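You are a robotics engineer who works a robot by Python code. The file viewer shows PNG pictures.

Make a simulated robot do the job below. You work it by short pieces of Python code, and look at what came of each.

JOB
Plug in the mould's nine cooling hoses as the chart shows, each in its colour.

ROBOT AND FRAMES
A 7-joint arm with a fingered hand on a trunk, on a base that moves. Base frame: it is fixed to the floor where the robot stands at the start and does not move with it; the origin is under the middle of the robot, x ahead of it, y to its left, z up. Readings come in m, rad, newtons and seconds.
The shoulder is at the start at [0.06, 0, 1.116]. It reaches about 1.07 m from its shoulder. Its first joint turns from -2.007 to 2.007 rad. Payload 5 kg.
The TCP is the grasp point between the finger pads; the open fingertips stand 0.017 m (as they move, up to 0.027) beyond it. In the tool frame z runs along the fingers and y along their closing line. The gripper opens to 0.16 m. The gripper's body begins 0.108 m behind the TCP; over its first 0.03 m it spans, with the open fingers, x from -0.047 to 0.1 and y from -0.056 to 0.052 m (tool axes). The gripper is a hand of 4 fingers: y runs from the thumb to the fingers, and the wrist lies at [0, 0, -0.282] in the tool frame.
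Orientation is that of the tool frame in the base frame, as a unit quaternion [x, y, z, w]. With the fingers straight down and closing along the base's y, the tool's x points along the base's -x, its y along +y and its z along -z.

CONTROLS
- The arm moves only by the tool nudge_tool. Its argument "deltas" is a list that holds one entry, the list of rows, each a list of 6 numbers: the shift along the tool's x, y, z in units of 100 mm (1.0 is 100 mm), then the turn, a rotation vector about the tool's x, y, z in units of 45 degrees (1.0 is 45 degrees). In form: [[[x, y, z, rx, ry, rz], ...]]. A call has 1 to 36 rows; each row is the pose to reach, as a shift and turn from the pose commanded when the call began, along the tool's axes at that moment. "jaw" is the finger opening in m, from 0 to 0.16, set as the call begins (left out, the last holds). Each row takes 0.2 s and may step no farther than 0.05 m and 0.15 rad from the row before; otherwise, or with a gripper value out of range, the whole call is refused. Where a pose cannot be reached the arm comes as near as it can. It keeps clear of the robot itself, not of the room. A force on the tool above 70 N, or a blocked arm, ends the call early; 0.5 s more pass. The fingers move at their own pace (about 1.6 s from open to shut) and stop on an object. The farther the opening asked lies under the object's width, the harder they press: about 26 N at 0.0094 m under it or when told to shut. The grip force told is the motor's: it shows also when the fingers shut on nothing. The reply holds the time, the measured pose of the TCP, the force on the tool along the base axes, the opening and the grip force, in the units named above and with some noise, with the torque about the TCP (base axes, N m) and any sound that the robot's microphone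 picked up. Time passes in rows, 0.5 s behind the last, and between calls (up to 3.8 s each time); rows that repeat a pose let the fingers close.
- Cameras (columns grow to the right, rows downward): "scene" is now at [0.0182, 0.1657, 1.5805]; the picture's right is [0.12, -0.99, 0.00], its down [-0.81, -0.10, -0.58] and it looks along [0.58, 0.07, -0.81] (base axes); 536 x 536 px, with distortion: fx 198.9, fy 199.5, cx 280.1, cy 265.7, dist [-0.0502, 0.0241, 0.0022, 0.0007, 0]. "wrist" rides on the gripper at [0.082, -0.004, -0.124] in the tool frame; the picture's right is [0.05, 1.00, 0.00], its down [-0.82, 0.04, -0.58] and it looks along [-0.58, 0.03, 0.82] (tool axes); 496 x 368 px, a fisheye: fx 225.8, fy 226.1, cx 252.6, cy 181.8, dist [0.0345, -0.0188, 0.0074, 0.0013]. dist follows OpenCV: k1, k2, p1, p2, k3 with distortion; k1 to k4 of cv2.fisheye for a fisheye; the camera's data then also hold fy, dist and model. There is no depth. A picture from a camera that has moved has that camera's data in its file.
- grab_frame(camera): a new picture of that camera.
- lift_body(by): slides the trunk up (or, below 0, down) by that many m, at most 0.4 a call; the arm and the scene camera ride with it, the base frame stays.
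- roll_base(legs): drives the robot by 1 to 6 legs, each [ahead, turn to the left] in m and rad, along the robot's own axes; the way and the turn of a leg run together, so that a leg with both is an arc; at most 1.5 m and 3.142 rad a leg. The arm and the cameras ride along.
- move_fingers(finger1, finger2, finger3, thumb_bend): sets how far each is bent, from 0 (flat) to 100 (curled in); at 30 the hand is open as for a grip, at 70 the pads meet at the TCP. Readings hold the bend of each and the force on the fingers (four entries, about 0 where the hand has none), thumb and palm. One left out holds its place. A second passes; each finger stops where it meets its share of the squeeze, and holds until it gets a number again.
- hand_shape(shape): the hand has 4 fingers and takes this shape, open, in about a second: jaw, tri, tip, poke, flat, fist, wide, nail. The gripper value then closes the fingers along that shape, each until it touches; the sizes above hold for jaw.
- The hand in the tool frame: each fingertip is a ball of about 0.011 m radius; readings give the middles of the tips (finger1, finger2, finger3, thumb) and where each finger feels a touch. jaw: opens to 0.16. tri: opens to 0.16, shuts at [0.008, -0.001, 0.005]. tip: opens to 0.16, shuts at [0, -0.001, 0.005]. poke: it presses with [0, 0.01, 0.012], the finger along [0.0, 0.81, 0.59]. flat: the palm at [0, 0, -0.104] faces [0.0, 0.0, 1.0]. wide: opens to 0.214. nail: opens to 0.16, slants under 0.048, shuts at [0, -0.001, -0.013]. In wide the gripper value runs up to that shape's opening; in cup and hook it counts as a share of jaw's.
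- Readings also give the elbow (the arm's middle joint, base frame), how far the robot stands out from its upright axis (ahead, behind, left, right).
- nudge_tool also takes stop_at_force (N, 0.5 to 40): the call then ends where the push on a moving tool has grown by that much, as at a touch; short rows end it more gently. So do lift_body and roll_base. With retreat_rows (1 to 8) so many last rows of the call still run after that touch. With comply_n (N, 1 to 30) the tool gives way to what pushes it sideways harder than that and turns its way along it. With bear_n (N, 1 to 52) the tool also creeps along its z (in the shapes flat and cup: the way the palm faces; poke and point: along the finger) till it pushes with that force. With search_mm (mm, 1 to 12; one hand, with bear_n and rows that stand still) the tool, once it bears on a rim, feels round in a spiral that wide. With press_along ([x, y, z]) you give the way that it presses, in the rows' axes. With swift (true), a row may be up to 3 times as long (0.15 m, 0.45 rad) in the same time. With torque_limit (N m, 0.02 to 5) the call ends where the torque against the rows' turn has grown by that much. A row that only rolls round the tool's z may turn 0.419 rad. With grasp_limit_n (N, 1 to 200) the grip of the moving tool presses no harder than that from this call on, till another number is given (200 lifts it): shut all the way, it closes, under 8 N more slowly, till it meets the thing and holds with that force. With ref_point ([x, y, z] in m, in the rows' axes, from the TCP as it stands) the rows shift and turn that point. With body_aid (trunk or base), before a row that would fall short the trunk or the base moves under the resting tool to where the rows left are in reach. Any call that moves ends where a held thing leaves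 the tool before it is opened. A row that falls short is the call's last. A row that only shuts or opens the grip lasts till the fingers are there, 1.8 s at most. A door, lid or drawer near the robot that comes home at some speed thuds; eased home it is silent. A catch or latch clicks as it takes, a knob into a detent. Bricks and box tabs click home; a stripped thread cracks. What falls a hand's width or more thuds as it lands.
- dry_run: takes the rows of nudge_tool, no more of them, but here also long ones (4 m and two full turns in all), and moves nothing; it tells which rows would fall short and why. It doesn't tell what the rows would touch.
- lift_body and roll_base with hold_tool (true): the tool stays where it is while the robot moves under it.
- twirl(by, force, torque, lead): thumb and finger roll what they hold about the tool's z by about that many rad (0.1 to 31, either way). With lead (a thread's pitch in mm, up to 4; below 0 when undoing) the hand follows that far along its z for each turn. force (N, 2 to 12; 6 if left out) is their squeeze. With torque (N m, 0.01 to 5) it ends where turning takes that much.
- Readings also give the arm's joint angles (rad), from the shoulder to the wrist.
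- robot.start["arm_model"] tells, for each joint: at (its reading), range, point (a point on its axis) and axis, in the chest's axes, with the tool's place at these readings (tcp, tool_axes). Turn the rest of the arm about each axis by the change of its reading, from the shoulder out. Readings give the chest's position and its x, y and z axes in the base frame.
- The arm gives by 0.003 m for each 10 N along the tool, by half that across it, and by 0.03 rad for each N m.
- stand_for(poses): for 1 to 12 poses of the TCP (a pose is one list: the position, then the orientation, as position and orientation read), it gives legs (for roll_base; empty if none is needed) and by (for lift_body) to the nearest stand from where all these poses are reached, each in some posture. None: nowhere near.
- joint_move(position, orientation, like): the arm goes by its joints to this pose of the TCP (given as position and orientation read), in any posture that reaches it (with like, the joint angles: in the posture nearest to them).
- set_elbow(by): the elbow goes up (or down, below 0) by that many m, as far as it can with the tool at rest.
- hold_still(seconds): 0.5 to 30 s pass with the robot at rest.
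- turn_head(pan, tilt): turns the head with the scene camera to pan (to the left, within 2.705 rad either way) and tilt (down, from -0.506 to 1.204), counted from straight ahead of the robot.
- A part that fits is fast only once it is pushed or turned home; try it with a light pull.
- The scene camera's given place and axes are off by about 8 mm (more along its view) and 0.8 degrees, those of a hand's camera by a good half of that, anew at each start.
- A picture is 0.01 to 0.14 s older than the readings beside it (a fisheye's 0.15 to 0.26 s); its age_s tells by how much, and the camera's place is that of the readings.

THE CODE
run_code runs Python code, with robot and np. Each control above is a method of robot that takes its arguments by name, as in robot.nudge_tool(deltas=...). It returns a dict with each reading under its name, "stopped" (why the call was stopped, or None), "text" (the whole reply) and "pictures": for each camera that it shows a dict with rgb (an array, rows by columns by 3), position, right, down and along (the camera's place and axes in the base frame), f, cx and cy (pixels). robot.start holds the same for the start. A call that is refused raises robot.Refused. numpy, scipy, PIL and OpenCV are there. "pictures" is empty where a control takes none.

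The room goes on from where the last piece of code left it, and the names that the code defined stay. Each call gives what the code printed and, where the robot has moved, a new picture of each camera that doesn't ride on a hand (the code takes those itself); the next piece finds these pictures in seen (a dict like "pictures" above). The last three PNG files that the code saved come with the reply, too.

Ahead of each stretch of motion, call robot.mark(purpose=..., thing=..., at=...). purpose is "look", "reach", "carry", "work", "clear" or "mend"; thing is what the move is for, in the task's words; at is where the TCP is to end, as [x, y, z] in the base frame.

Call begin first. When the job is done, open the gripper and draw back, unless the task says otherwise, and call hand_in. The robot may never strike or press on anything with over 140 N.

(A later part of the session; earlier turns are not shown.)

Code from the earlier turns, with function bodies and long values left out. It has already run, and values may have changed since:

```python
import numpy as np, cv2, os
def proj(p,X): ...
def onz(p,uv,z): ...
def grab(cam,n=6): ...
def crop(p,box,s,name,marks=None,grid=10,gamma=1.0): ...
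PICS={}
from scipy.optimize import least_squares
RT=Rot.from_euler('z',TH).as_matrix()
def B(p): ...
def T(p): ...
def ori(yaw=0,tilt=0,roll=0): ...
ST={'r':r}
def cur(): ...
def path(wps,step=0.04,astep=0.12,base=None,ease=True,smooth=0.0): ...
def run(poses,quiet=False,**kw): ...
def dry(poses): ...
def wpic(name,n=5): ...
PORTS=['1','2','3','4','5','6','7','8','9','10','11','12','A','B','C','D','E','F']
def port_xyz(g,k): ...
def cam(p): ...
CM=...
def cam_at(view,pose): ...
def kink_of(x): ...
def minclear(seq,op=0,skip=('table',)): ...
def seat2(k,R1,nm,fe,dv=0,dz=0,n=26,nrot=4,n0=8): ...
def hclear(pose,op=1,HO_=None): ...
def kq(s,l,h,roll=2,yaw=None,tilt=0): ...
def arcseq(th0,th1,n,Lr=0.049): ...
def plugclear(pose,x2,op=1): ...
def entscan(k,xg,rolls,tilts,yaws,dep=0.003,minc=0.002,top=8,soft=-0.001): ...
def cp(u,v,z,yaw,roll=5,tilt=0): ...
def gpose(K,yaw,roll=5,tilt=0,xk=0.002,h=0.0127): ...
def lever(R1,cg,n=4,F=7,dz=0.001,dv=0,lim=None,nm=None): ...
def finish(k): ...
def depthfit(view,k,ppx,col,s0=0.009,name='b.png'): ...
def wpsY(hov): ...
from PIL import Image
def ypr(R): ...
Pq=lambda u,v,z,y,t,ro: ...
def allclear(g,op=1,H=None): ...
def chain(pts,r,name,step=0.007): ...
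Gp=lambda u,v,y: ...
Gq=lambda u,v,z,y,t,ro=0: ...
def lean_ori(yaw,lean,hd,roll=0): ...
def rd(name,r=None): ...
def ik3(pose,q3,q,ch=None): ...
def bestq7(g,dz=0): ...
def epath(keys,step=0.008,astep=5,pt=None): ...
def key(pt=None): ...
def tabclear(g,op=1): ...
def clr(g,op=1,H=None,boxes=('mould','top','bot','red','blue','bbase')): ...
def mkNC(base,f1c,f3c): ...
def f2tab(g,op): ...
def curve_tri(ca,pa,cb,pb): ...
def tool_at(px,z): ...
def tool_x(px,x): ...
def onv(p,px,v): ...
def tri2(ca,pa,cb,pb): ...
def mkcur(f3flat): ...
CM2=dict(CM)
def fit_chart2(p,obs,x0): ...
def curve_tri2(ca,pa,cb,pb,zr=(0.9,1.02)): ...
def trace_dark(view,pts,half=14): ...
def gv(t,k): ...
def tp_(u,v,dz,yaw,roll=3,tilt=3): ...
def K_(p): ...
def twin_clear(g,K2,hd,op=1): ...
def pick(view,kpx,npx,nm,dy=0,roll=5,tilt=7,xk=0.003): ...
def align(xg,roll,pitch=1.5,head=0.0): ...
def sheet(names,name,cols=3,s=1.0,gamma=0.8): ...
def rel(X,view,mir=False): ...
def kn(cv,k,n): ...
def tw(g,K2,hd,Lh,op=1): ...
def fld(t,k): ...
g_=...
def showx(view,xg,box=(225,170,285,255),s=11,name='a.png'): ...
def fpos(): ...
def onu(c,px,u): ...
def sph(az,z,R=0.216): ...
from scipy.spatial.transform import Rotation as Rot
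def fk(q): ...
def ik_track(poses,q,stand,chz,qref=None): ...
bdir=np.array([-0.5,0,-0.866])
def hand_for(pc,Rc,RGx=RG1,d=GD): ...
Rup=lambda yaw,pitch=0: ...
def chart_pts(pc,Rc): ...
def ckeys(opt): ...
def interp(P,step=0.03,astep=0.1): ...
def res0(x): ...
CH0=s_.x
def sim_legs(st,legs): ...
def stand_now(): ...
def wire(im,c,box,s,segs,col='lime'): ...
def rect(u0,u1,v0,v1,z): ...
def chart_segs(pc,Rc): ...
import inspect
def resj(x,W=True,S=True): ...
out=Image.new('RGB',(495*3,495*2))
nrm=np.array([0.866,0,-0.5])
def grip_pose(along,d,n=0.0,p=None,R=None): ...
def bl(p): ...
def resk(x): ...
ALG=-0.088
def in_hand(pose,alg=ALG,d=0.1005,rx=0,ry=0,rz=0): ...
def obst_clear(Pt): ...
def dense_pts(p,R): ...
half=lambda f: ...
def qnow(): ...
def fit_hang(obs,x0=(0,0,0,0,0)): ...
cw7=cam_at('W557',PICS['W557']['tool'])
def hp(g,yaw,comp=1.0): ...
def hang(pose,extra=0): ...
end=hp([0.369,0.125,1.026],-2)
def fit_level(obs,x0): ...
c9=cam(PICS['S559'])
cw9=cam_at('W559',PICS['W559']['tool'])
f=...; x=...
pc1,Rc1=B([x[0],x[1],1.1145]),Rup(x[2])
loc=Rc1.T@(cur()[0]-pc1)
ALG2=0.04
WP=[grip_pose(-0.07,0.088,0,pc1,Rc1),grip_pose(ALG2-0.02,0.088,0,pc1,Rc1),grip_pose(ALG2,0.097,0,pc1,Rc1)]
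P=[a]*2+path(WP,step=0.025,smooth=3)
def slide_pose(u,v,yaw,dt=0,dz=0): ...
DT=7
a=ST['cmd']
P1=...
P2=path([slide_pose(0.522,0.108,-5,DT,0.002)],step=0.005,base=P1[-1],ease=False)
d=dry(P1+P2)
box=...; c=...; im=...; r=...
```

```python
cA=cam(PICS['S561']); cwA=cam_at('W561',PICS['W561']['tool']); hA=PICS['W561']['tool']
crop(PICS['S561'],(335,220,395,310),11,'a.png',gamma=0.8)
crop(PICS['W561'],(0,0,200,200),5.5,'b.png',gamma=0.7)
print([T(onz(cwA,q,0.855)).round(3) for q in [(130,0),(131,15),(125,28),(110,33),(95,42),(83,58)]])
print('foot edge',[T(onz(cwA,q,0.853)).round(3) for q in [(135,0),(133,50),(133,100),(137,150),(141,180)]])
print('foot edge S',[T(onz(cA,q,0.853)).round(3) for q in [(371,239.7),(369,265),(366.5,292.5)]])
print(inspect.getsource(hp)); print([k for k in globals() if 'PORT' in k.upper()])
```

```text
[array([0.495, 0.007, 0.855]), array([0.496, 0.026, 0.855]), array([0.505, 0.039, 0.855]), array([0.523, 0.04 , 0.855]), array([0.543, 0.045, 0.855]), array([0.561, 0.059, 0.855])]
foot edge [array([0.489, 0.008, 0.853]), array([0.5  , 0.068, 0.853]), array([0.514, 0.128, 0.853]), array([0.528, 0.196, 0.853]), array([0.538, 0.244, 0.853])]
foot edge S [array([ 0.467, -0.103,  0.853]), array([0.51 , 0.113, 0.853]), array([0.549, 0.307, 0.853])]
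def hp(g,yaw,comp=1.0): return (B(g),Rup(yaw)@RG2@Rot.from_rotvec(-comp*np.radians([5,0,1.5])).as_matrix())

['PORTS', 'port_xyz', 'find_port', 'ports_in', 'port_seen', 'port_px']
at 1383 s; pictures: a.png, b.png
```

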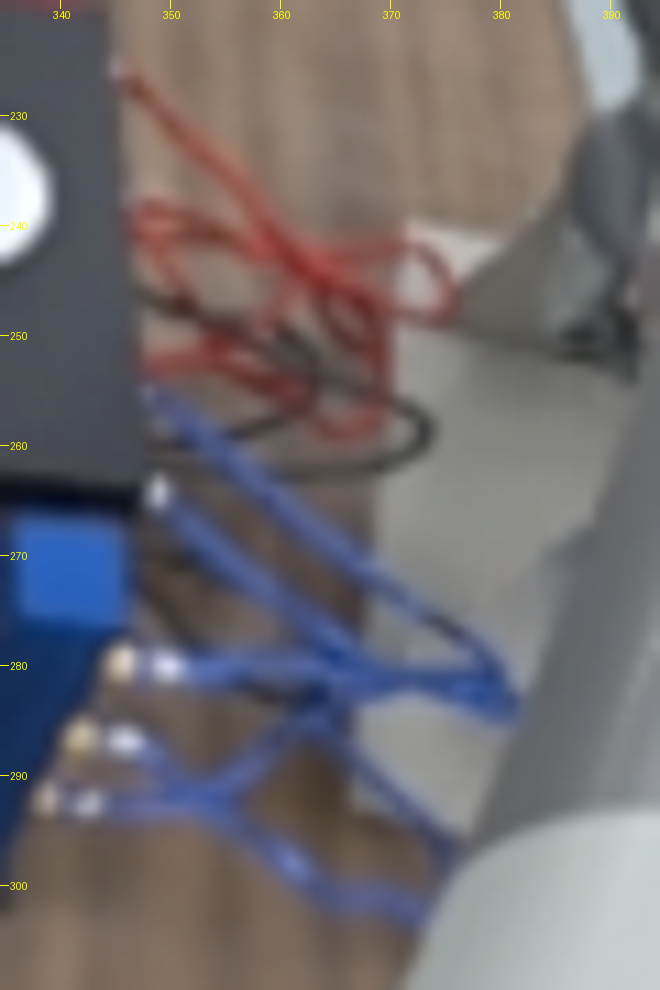

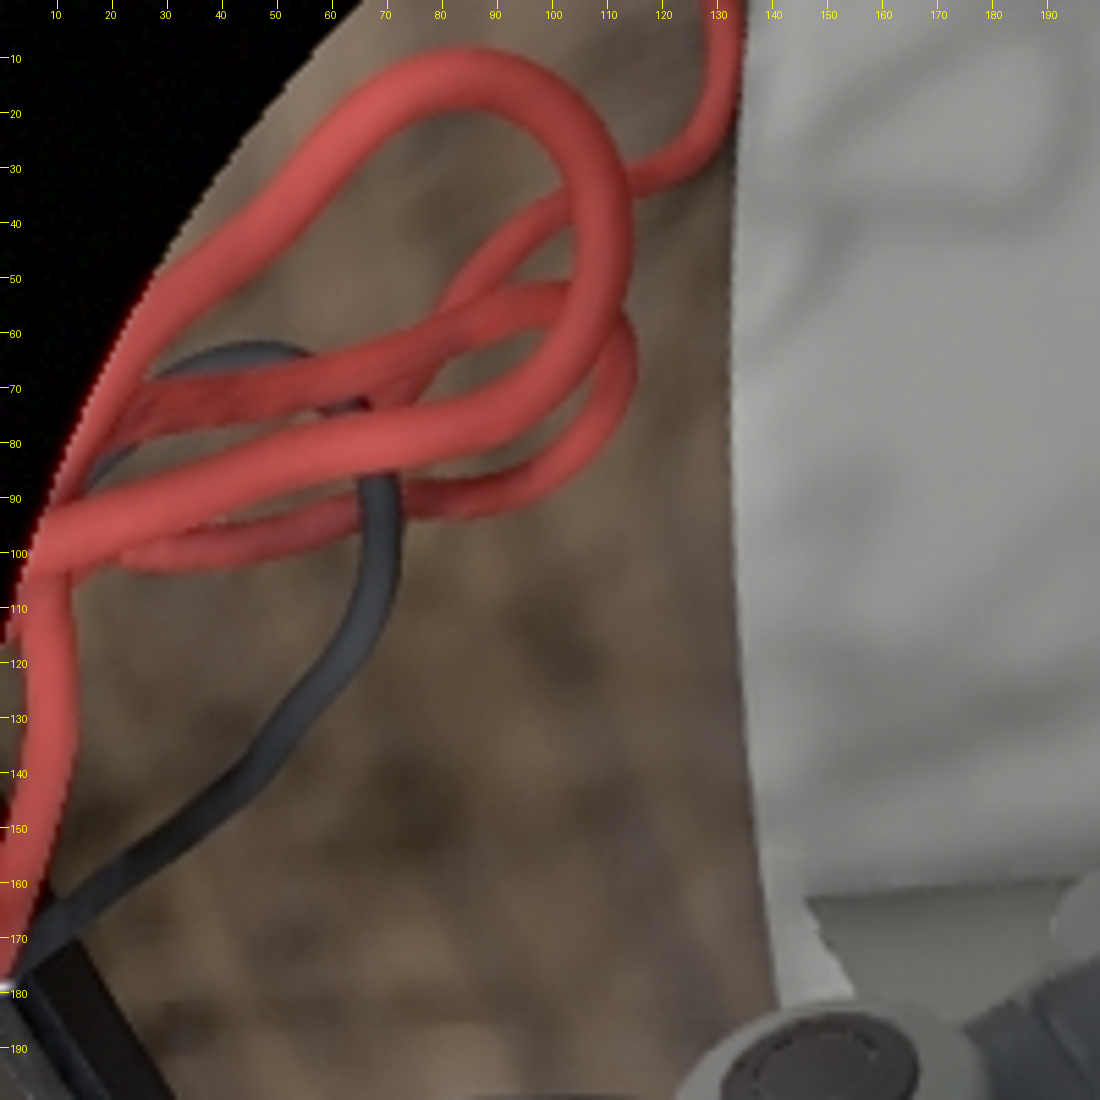

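```python
print(PORTS if not callable(PORTS) else '')
tg=slide_pose(0.472,0.108,-5,1,0.018)
robot.mark(purpose='mend',thing='chart',at=[float(v) for v in tg[0]])
r=run(path([tg],step=0.005)+[tg]*3); print(fld(r['text'],'finger forces'))
wpic('W562'); PICS['S562']=grab('scene')
segs=chart_segs(B([0.472,0.108,1.1325]),Rup(-5))
c=cam(PICS['S562']); box=(335,215,405,315); im=crop(PICS['S562'],box,9,None,gamma=0.9); wire(im,c,box,9,segs); im.save('a.png')
c=cam_at('W562',cur()); box=(0,0,496,368); im=crop(PICS['W562'],box,2.4,None,gamma=0.8,grid=20); wire(im,c,box,2.4,segs); im.save('b.png')
```

```text
['1', '2', '3', '4', '5', '6', '7', '8', '9', '10', '11', '12', 'A', 'B', 'C', 'D', 'E', 'F']
t 1384.7 uvz [0.429  0.1524 1.0476] F(uvz) [-1.   0.4 -2.6] Tq [ 0.04  0.08 -0.14] gap 0.0009 grip 25.8 stop None
   q [0.391, 1.199, 0.096, 0.925, -1.018, 1.171, 1.36] elbow [0.669 0.481 1.467] chest z 1.3622
   >> touch: [[0.0302, 0.0019, 0.0069], [0.0004, 0.0018, 0.0065], [-0.0307, -0.0012, 0.0069], [-0.0009, -0.0033, 0.0018]]
   >> joints allow a turn about the tool's z of: [1.745, -4.363]
   >> stops so far: 1, the hardest at 97 N
[8.9, 6.7, 6.5, 0.0, 22.6, 0.1]
at 1385 s; pictures: scene, a.png, b.png
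```

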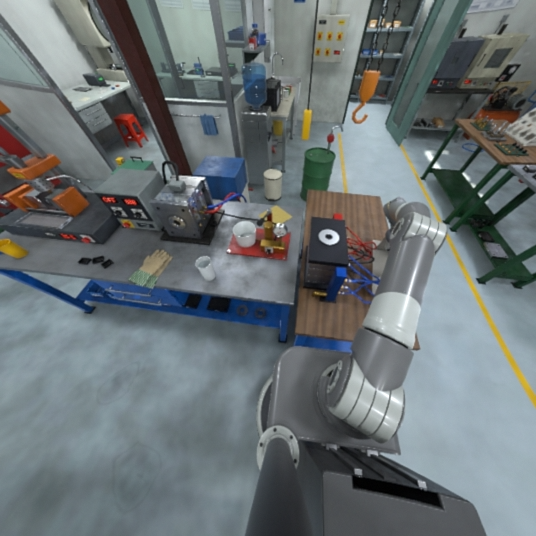

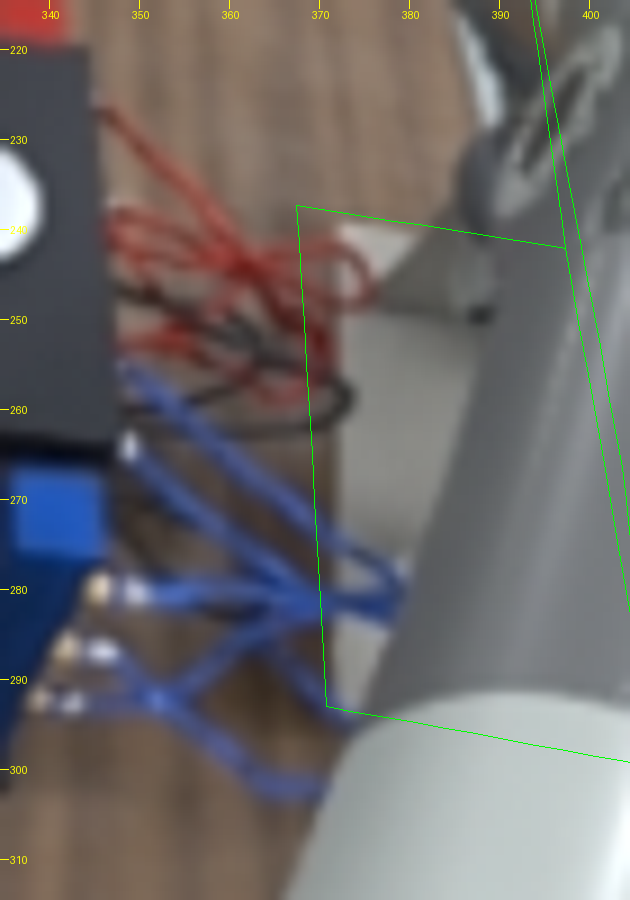

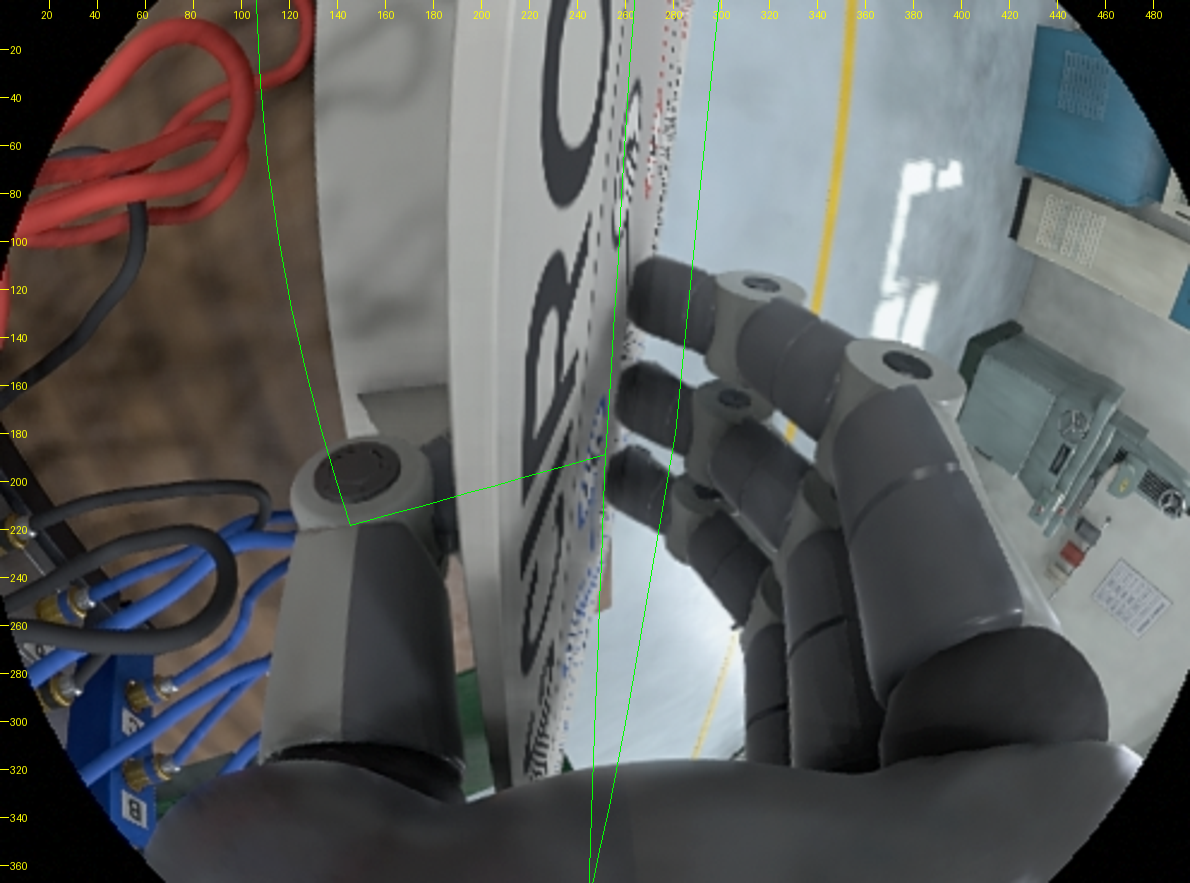

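```python
tg=slide_pose(0.468,0.108,-4,6,0.028)
robot.mark(purpose='mend',thing='chart',at=[float(v) for v in tg[0]])
r=run(path([tg],step=0.004,astep=0.025)+[tg]*3); print(fld(r['text'],'finger forces'))
wpic('W563'); PICS['S563']=grab('scene')
segs=chart_segs(B([0.468,0.108,1.1425]),Rup(-4))
c=cam(PICS['S563']); box=(335,215,405,315); im=crop(PICS['S563'],box,9,None,gamma=0.9); wire(im,c,box,9,segs); im.save('a.png')
c=cam_at('W563',cur()); box=(0,0,496,368); im=crop(PICS['W563'],box,2.4,None,gamma=0.8,grid=20); wire(im,c,box,2.4,segs); im.save('b.png')
```

```text
t 1386.4 uvz [0.4237 0.1512 1.0569] F(uvz) [-0.3 -0.7 -3.6] Tq [ 0.01  0.07 -0.04] gap 0.001 grip 25.7 stop None
   q [0.45, 1.187, 0.15, 0.895, -0.963, 1.196, 1.239] elbow [0.653 0.487 1.47 ] chest z 1.3599
   >> touch: [[0.0298, 0.0002, 0.0052], [-0.0005, 0.0005, 0.005], [-0.0302, 0.0011, 0.0058], [0.0003, -0.0028, 0.0029]]
   >> joints allow a turn about the tool's z of: [1.92, -4.189]
   >> stops so far: 1, the hardest at 97 N
[7.6, 6.1, 7.3, 0.0, 22.2, 0.0]
at 1386 s; pictures: scene, a.png, b.png
```

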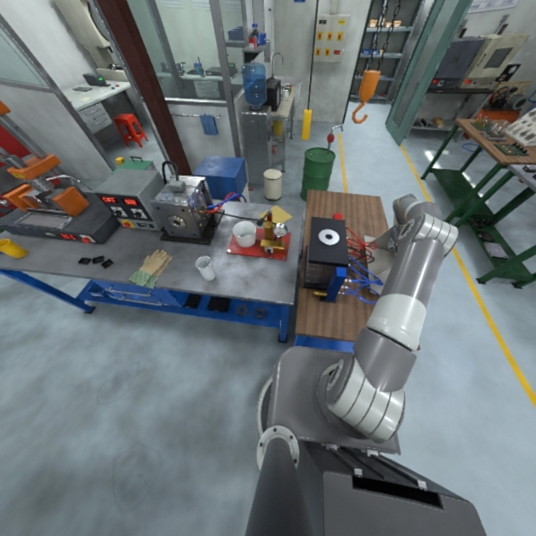

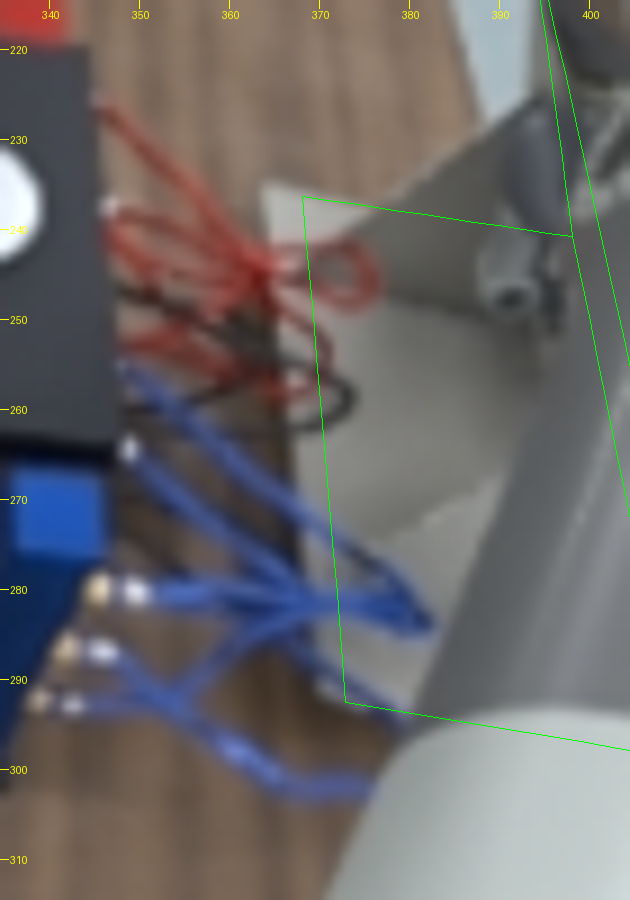

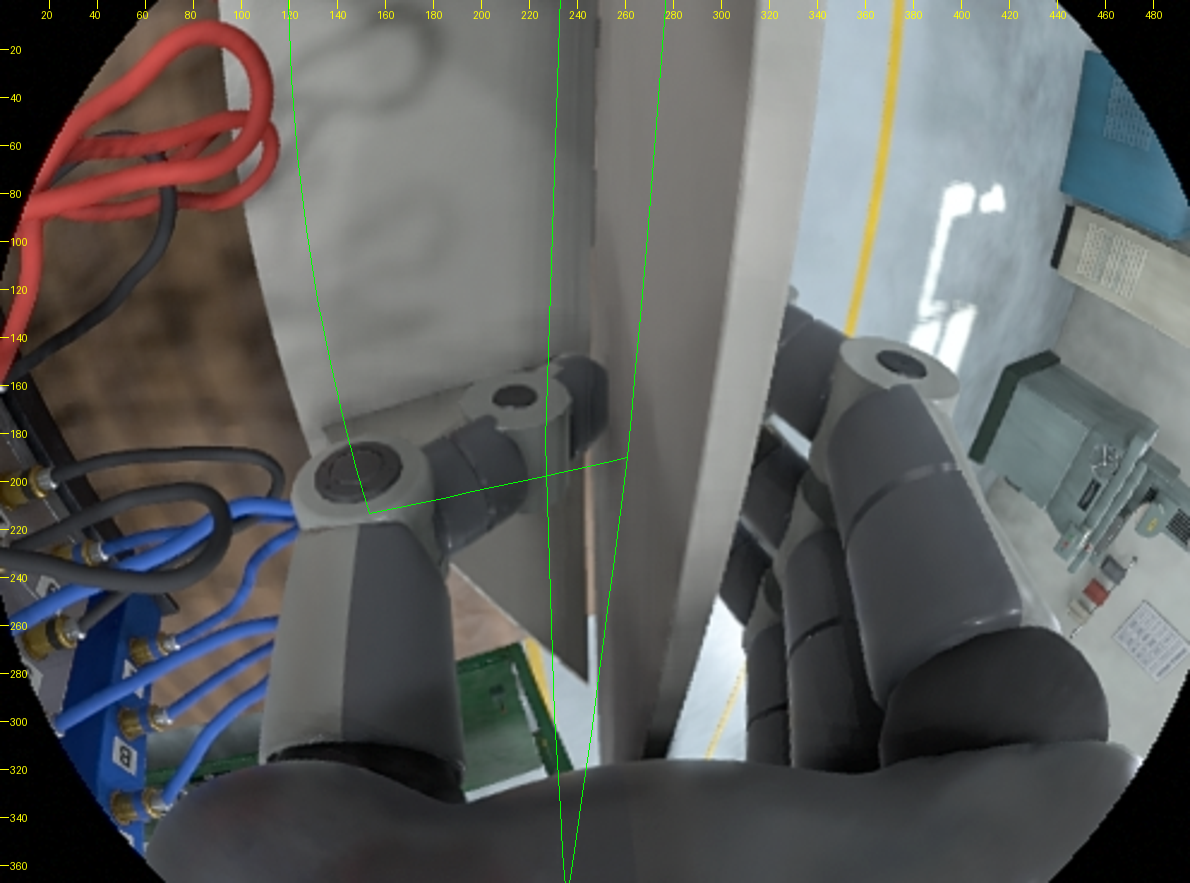

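```python
cwC=cam_at('W563',PICS['W563']['tool']); cC=cam(PICS['S563'])
print('black low loop',tri2(cwC,(115,200),cw7,(48,160)),tri2(cwC,(115,200),cw7,(53,164)),'black 6-3',tri2(cwC,(70,82),cw7,(84,205)))
w1=slide_pose(0.516,0.108,-5.5,3.5,0.020); w2=slide_pose(0.522,0.108,-5.5,3.5,0.003)
print(T(w1[0]),T(w2[0]))
robot.mark(purpose='mend',thing='chart',at=[float(v) for v in w2[0]])
r=run(path([w1,w2],step=0.005,astep=0.02,ease=False)+[w2]*2,stop_at_force=4.5); print(fld(r['text'],'finger forces'))
wpic('W564'); PICS['S564']=grab('scene')
segs=chart_segs(B([0.53,0.108,1.1145]),Rup(-5.5))
c=cam(PICS['S564']); box=(335,200,415,315); im=crop(PICS['S564'],box,8,None,gamma=0.9); wire(im,c,box,8,segs); im.save('a.png')
c=cam_at('W564',cur()); box=(0,0,496,368); im=crop(PICS['W564'],box,2.4,None,gamma=0.8,grid=20); wire(im,c,box,2.4,segs); im.save('b.png')
```

```text
black low loop (array([0.5693, 0.2529, 0.8986]), np.float64(0.006)) (array([0.5713, 0.2411, 0.9067]), np.float64(0.0212)) black 6-3 (array([0.5665, 0.0826, 0.9164]), np.float64(0.0075))
[0.4713 0.1525 1.0506] [0.4773 0.1525 1.0336]
   (ended 0.0055 m, 0.014 rad off the last row)
t 1389.8 uvz [0.4757 0.1536 1.0388] F(uvz) [ 0.4  1.  -1.1] Tq [ 0.04  0.05 -0.03] gap 0.0011 grip 25.9 stop stopped in row 14: the force on the tool changed by as much as was asked; the commanded pose now lies on the row's line, as far along as the tool got
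   q [0.353, 1.161, 0.105, 1.011, -0.977, 1.15, 1.419] elbow [0.685 0.481 1.481] chest z 1.3599
   >> touch: [[0.0298, -0.0003, 0.005], [-0.0001, 0.0, 0.0041], [-0.0301, -0.0003, 0.0063], [0.0001, -0.0022, 0.003]]
   >> joints allow a turn about the tool's z of: [2.443, -4.363]
   >> stops so far: 1, the hardest at 97 N
   >> stopped in row 14: the force on the tool changed by as much as was asked; the commanded pose now lies on the row's line, as far along as the tool got
[8.2, 6.4, 7.8, 0.0, 22.2, 0.1]
at 1390 s; pictures: scene, a.png, b.png
```

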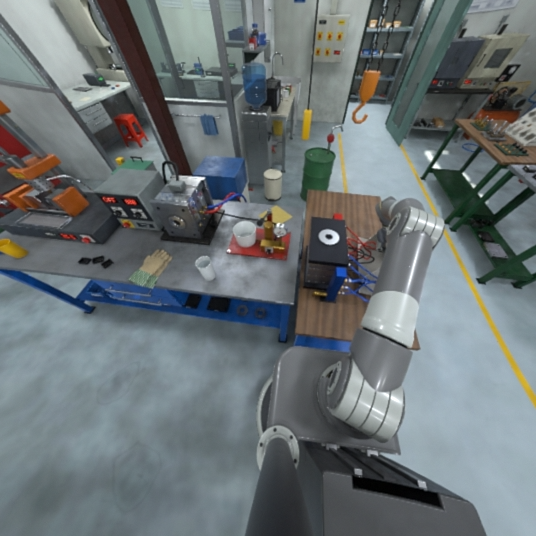

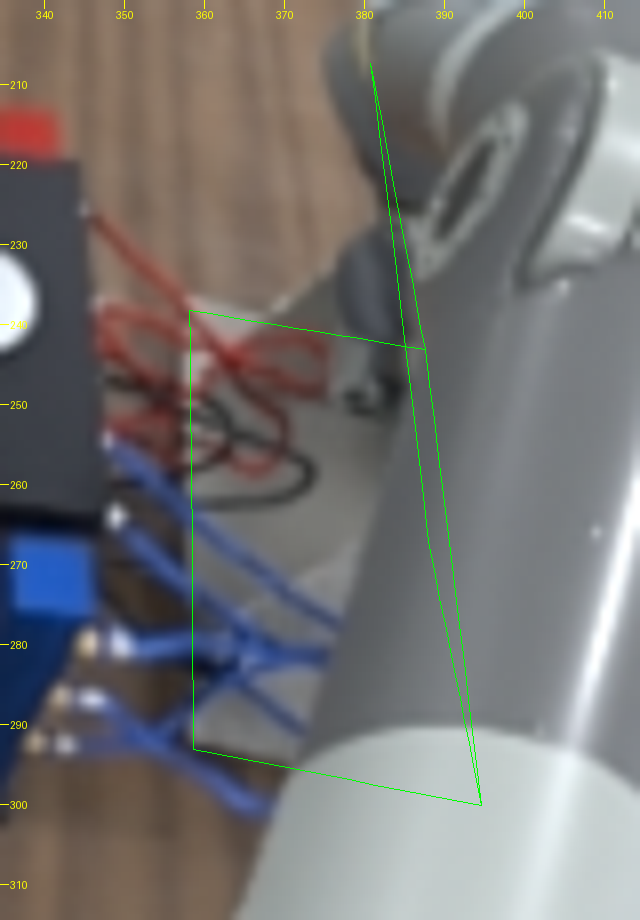

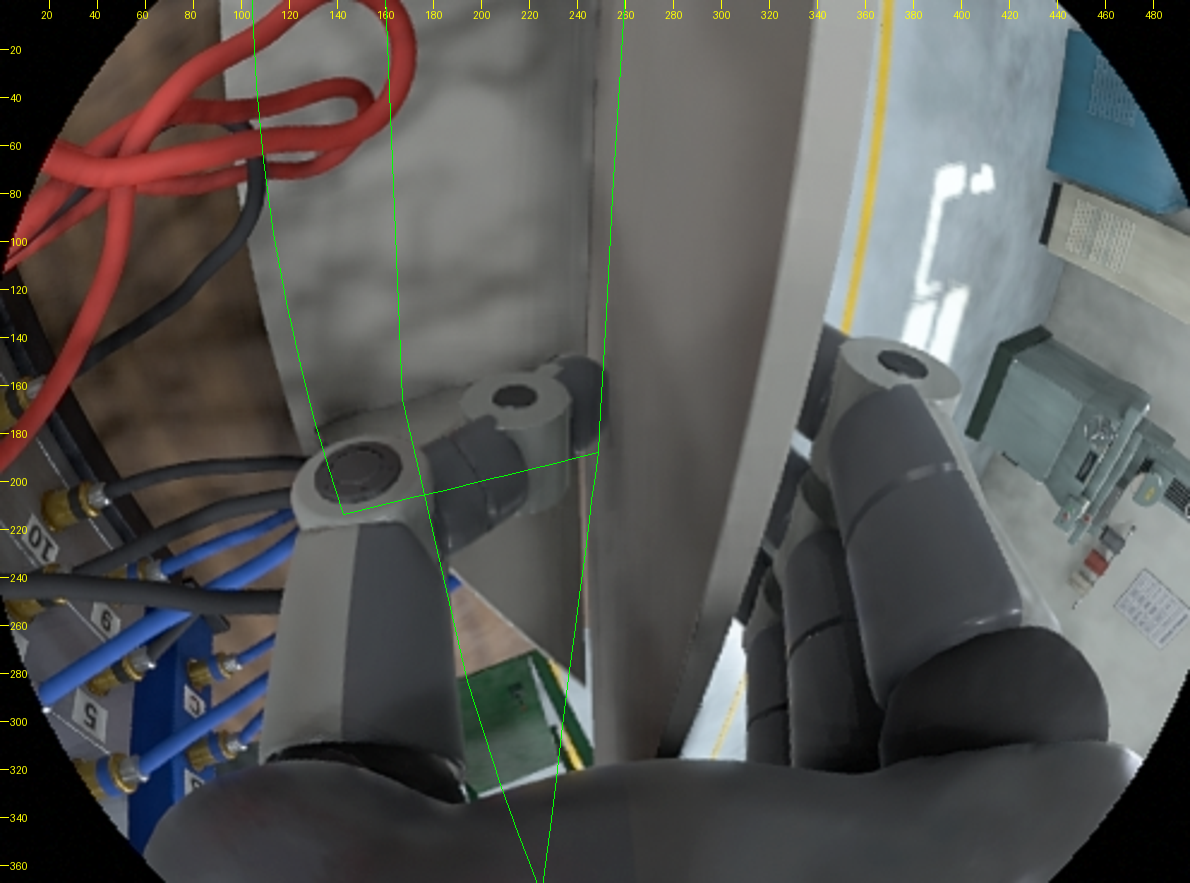

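```python
a=ST['cmd']; p,R=a
w1=(p-R[:,2]*0.135,R); w2=(B([0.575,0.19,1.26]),ori(85,0,5))
P=[a]*3+path([w1,w2],step=0.022,smooth=3); d=dry(P); print(d['text'][:60])
if 'every row is in reach' in d['text']:
    robot.mark(purpose='clear',thing='chart',at=[float(v) for v in w2[0]])
    r=run(P[:9],jaw=0.045)
    r=run(P[9:]+[P[-1]],jaw=0.07) if not r['stopped'] else r
    wpic('W565'); PICS['S565']=grab('scene')
    segs=chart_segs(B([CH0[0],CH0[1],1.1145]),Rup(CH0[2]))
    c=cam(PICS['S565']); box=(325,190,425,320); im=crop(PICS['S565'],box,7,None,gamma=0.9); wire(im,c,box,7,segs); im.save('a.png')
    c=cam_at('W565',cur()); box=(0,0,496,368); im=crop(PICS['W565'],box,3,None,gamma=0.8,grid=20); wire(im,c,box,3,segs); im.save('b.png')
```

```text
every row is in reach
fingertips at the last pose, as now be
t 1393.1 uvz [0.5231 0.1506 1.1328] F(uvz) [-1.   0.2  1.2] Tq [ 0.01 -0.    0.03] gap 0.0434 grip 0.1 stop None
   q [0.286, 0.991, 0.093, 1.082, -0.958, 1.276, 1.367] elbow [0.715 0.496 1.543] chest z 1.3599
   >> joints allow a turn about the tool's z of: [1.745, -4.363]
   >> stops so far: 1, the hardest at 97 N
t 1395.2 uvz [0.576  0.191  1.2603] F(uvz) [-0.2  0.7  0. ] Tq [-0.01 -0.03 -0.01] gap 0.0693 grip 0.1 stop None
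   q [0.475, 0.745, 0.278, 1.15, -0.723, 1.499, 1.049] elbow [0.683 0.568 1.623] chest z 1.3623
   >> joints allow a turn about the tool's z of: [2.094, -4.189]
   >> stops so far: 1, the hardest at 97 N
at 1395 s; pictures: scene, a.png, b.png
```

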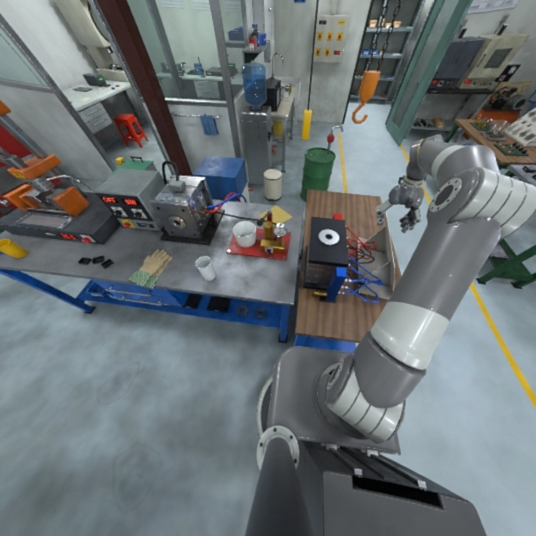

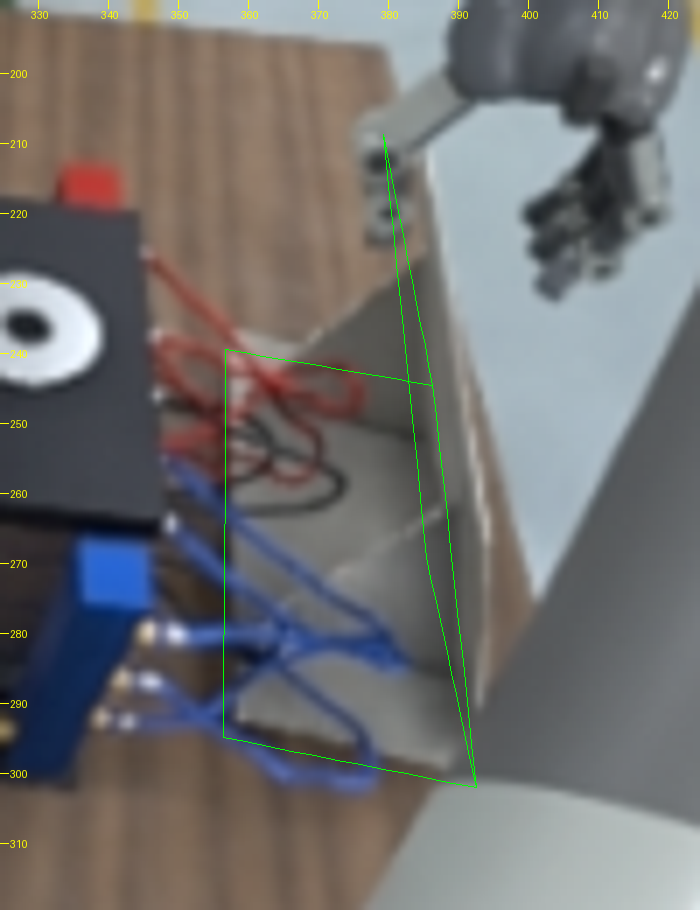

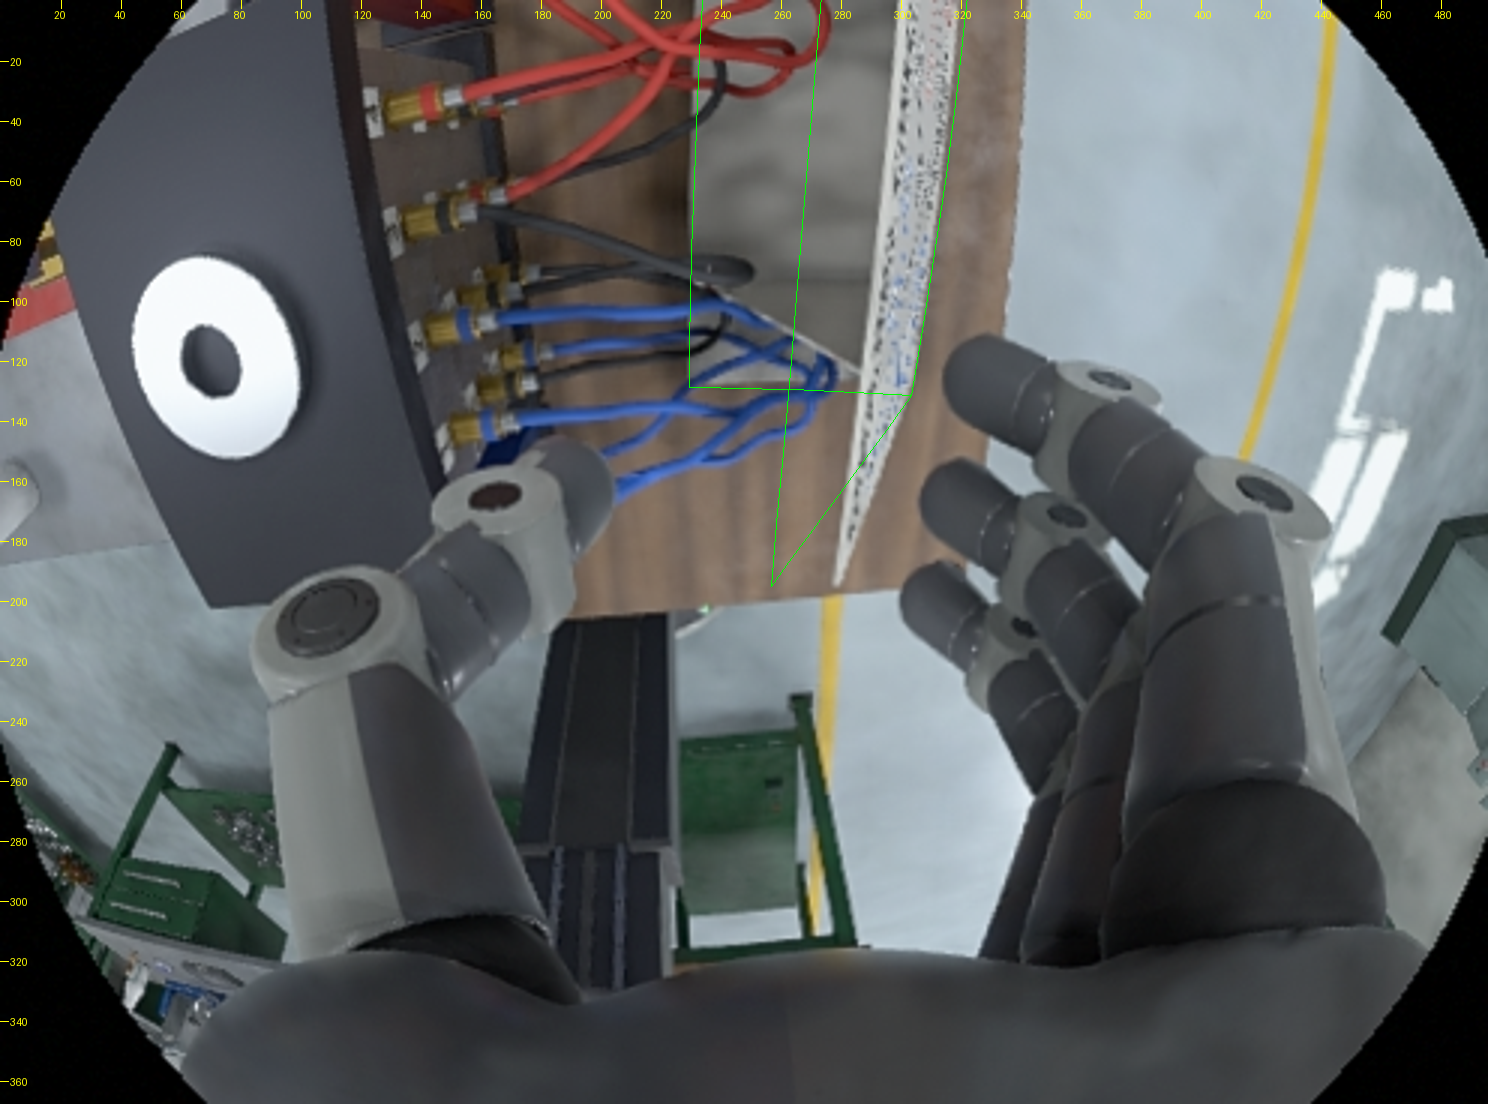

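```python
cE=cam(PICS['S565']); cwE=cam_at('W565',PICS['W565']['tool'])
def resE(x):
    R=Rot.from_rotvec(x[3:]).as_matrix(); out=[]
    for c,o_ in ((cwE,{'TL':(278,195),'BL':(303.5,129),'FL':(230,126)}),(cE,{'FR':(358,236.5),'FL':(358.3,292.3),'TL':(393.7,265),'TR':(385.5,208)})):
        for k,uv in o_.items(): out.append((proj(c,x[:3]+R@np.array(CM[k]))-uv)*(0.4 if (c is cE and k[0]=='T') else 1))
    # top edge and bottom edge lines at the picture's upper border
    for k1,k2,uv in (('TL','TR',(299.5,0)),('BL','BR',(318.5,0)),('FL','FR',(231.5,0))):
        pts=proj(cwE,np.array([x[:3]+R@(np.array(CM[k1])*(1-t)+np.array(CM[k2])*t) for t in np.linspace(0,0.9,40)])); i=np.argsort(pts[:,1]); out.append([np.interp(0,pts[i,1],pts[i,0])-uv[0]])
    return np.concatenate(out)
s=least_squares(resE,np.r_[B([0.515,0.11,1.12]),Rot.from_matrix(Rup(-5.5,-3)).as_rotvec()]); pE,RE=s.x[:3],Rot.from_rotvec(s.x[3:]).as_matrix()
print(T(pE),Rot.from_matrix(RT.T@RE).as_euler('ZYX',degrees=True),s.fun.round(1))
p0,R0=B([CH0[0],CH0[1],1.1145]),Rup(CH0[2])
for nm,v in dict(top=(0,0,0),boardmid=(-0.076,0,-0.131),cog=(-0.066,0,-0.175),front=(-0.152,0,-0.263),foot=(-0.055,0,-0.264),**CM).items():
    dlt=T(pE+RE@np.array(v))-T(p0+R0@np.array(v)); print(nm,dlt.round(3),round(float(np.linalg.norm(dlt)),3))
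crop(PICS['W565'],(110,15,220,170),7,'a.png',gamma=0.8)
```

```text
[0.5144 0.1123 1.1269] [-5.2241 -6.3776  0.2854] [-0.3 -0.4  0.2 -1.9 -0.6  2.4 -1.1  0.1 -0.7 -0.5 -0.1  0.7 -0.5 -0.6  0.1  0.8  0.5]
top [-0.028 -0.008  0.012] 0.032
boardmid [-0.013 -0.01   0.005] 0.017
cog [-0.008 -0.01   0.006] 0.014
front [ 0.002 -0.011 -0.003] 0.012
foot [ 0.002 -0.01   0.008] 0.013
TL [-0.031 -0.008  0.013] 0.034
TR [-0.025 -0.008  0.011] 0.029
BL [-0.001 -0.011 -0.002] 0.011
BR [ 0.005 -0.012 -0.004] 0.013
FL [-0.001 -0.009  0.02 ] 0.022
FR [ 0.004 -0.009  0.018] 0.02
at 1395 s; pictures: a.png
```

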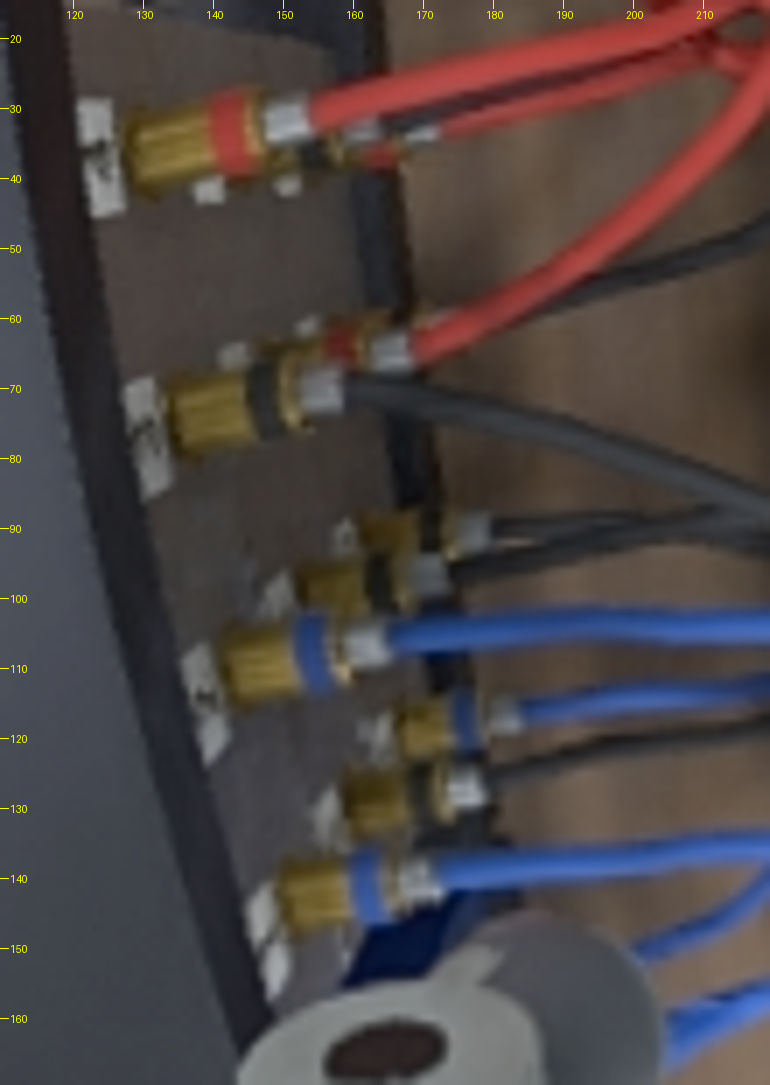

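```python
wpic('W566'); PICS['S566']=grab('scene')
gs=[k for k,v in globals().items() if isinstance(v,np.ndarray) and v.shape==(10,) and abs(v[0]-0.733)<0.02]; print(gs,[globals()[k].round(3) for k in gs][:3])
g_=globals()[gs[-1]]
tails={k:T(port_xyz(g_,k))-[0.031,0,0] for k in PORTS}
c=cam_at('W566',PICS['W566']['tool']); box=(110,0,230,175)
im=crop(PICS['W566'],box,6.5,None,gamma=0.75,marks=proj(c,np.array([B(v) for v in tails.values()]))); im.save('a.png')
out=Image.new('RGB',(1260,810))
for i,k in enumerate(('S557','S566')): out.paste(crop(PICS[k],(328,215,398,305),9,None,gamma=0.8),(630*i,0))
out.save('b.png')
print('wrist change since release',np.abs(PICS['W566']['rgb'].astype(float)-PICS['W565']['rgb'])[0:200,220:325].mean())
sheet(['W549','W564'],'c.png',cols=2,s=1.6)
```

```text
[] []
Traceback (most recent call last):
  File "code765", line 3, in <module>
    g_=globals()[gs[-1]]
                 ~~^^^^
IndexError: list index out of range
at 1395 s; pictures: none, as the robot has not moved
```

```python
cands=[k for k,v in list(globals().items()) if isinstance(v,dict) and '12' in v and 'A' in v]; print(cands)
for k in cands[:6]: print(k,globals()[k]['12'])
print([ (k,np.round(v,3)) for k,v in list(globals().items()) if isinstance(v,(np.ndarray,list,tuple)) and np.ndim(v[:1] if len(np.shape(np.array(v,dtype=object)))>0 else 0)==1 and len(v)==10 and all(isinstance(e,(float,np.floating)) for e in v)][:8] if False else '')
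out=Image.new('RGB',(1260,810))
for i,k in enumerate(('S557','S566')): out.paste(crop(PICS[k],(328,215,398,305),9,None,gamma=0.8),(630*i,0))
out.save('b.png')
print('wrist change since release',np.abs(PICS['W566']['rgb'].astype(float)-PICS['W565']['rgb'])[0:200,220:325].mean())
sheet(['W549','W566'],'c.png',cols=2,s=1.7)
```

```text
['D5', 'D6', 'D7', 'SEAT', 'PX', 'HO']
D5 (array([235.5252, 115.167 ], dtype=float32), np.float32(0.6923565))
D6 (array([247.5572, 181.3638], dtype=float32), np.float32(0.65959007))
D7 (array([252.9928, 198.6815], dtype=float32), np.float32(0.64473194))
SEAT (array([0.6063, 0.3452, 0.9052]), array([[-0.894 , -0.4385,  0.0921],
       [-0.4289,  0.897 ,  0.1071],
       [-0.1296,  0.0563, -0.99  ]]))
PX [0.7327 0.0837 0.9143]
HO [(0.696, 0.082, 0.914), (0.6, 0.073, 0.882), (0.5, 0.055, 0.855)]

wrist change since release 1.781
at 1395 s; pictures: b.png, c.png
```

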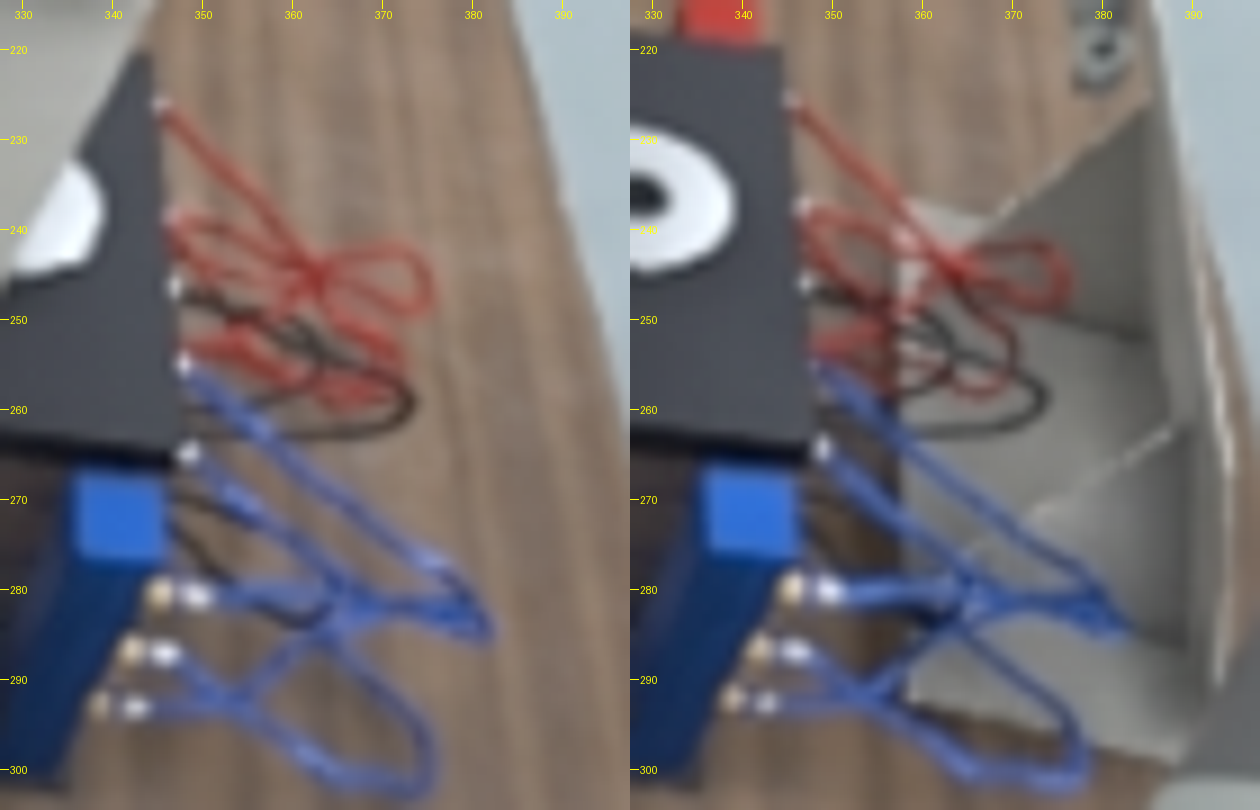

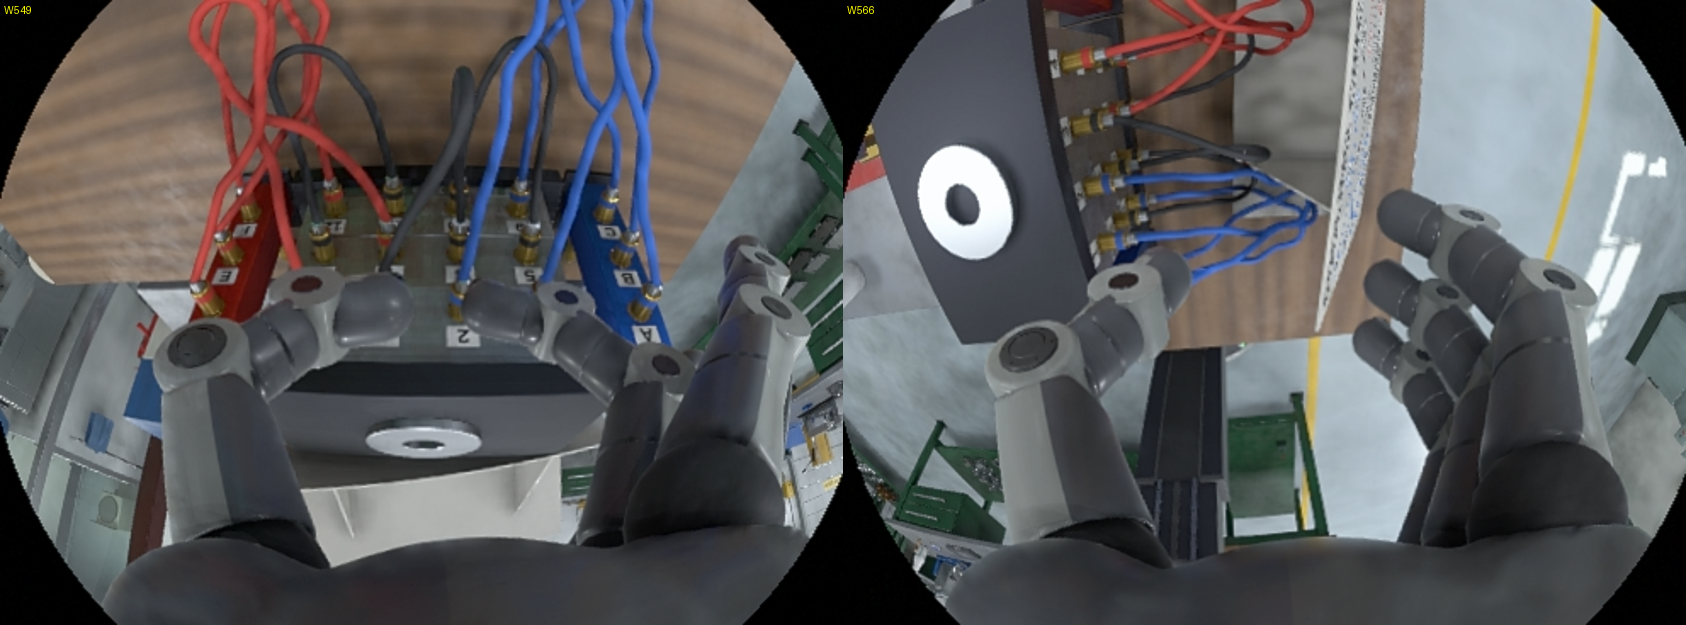

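Request:
hand_in()

```text
Handed in.
```

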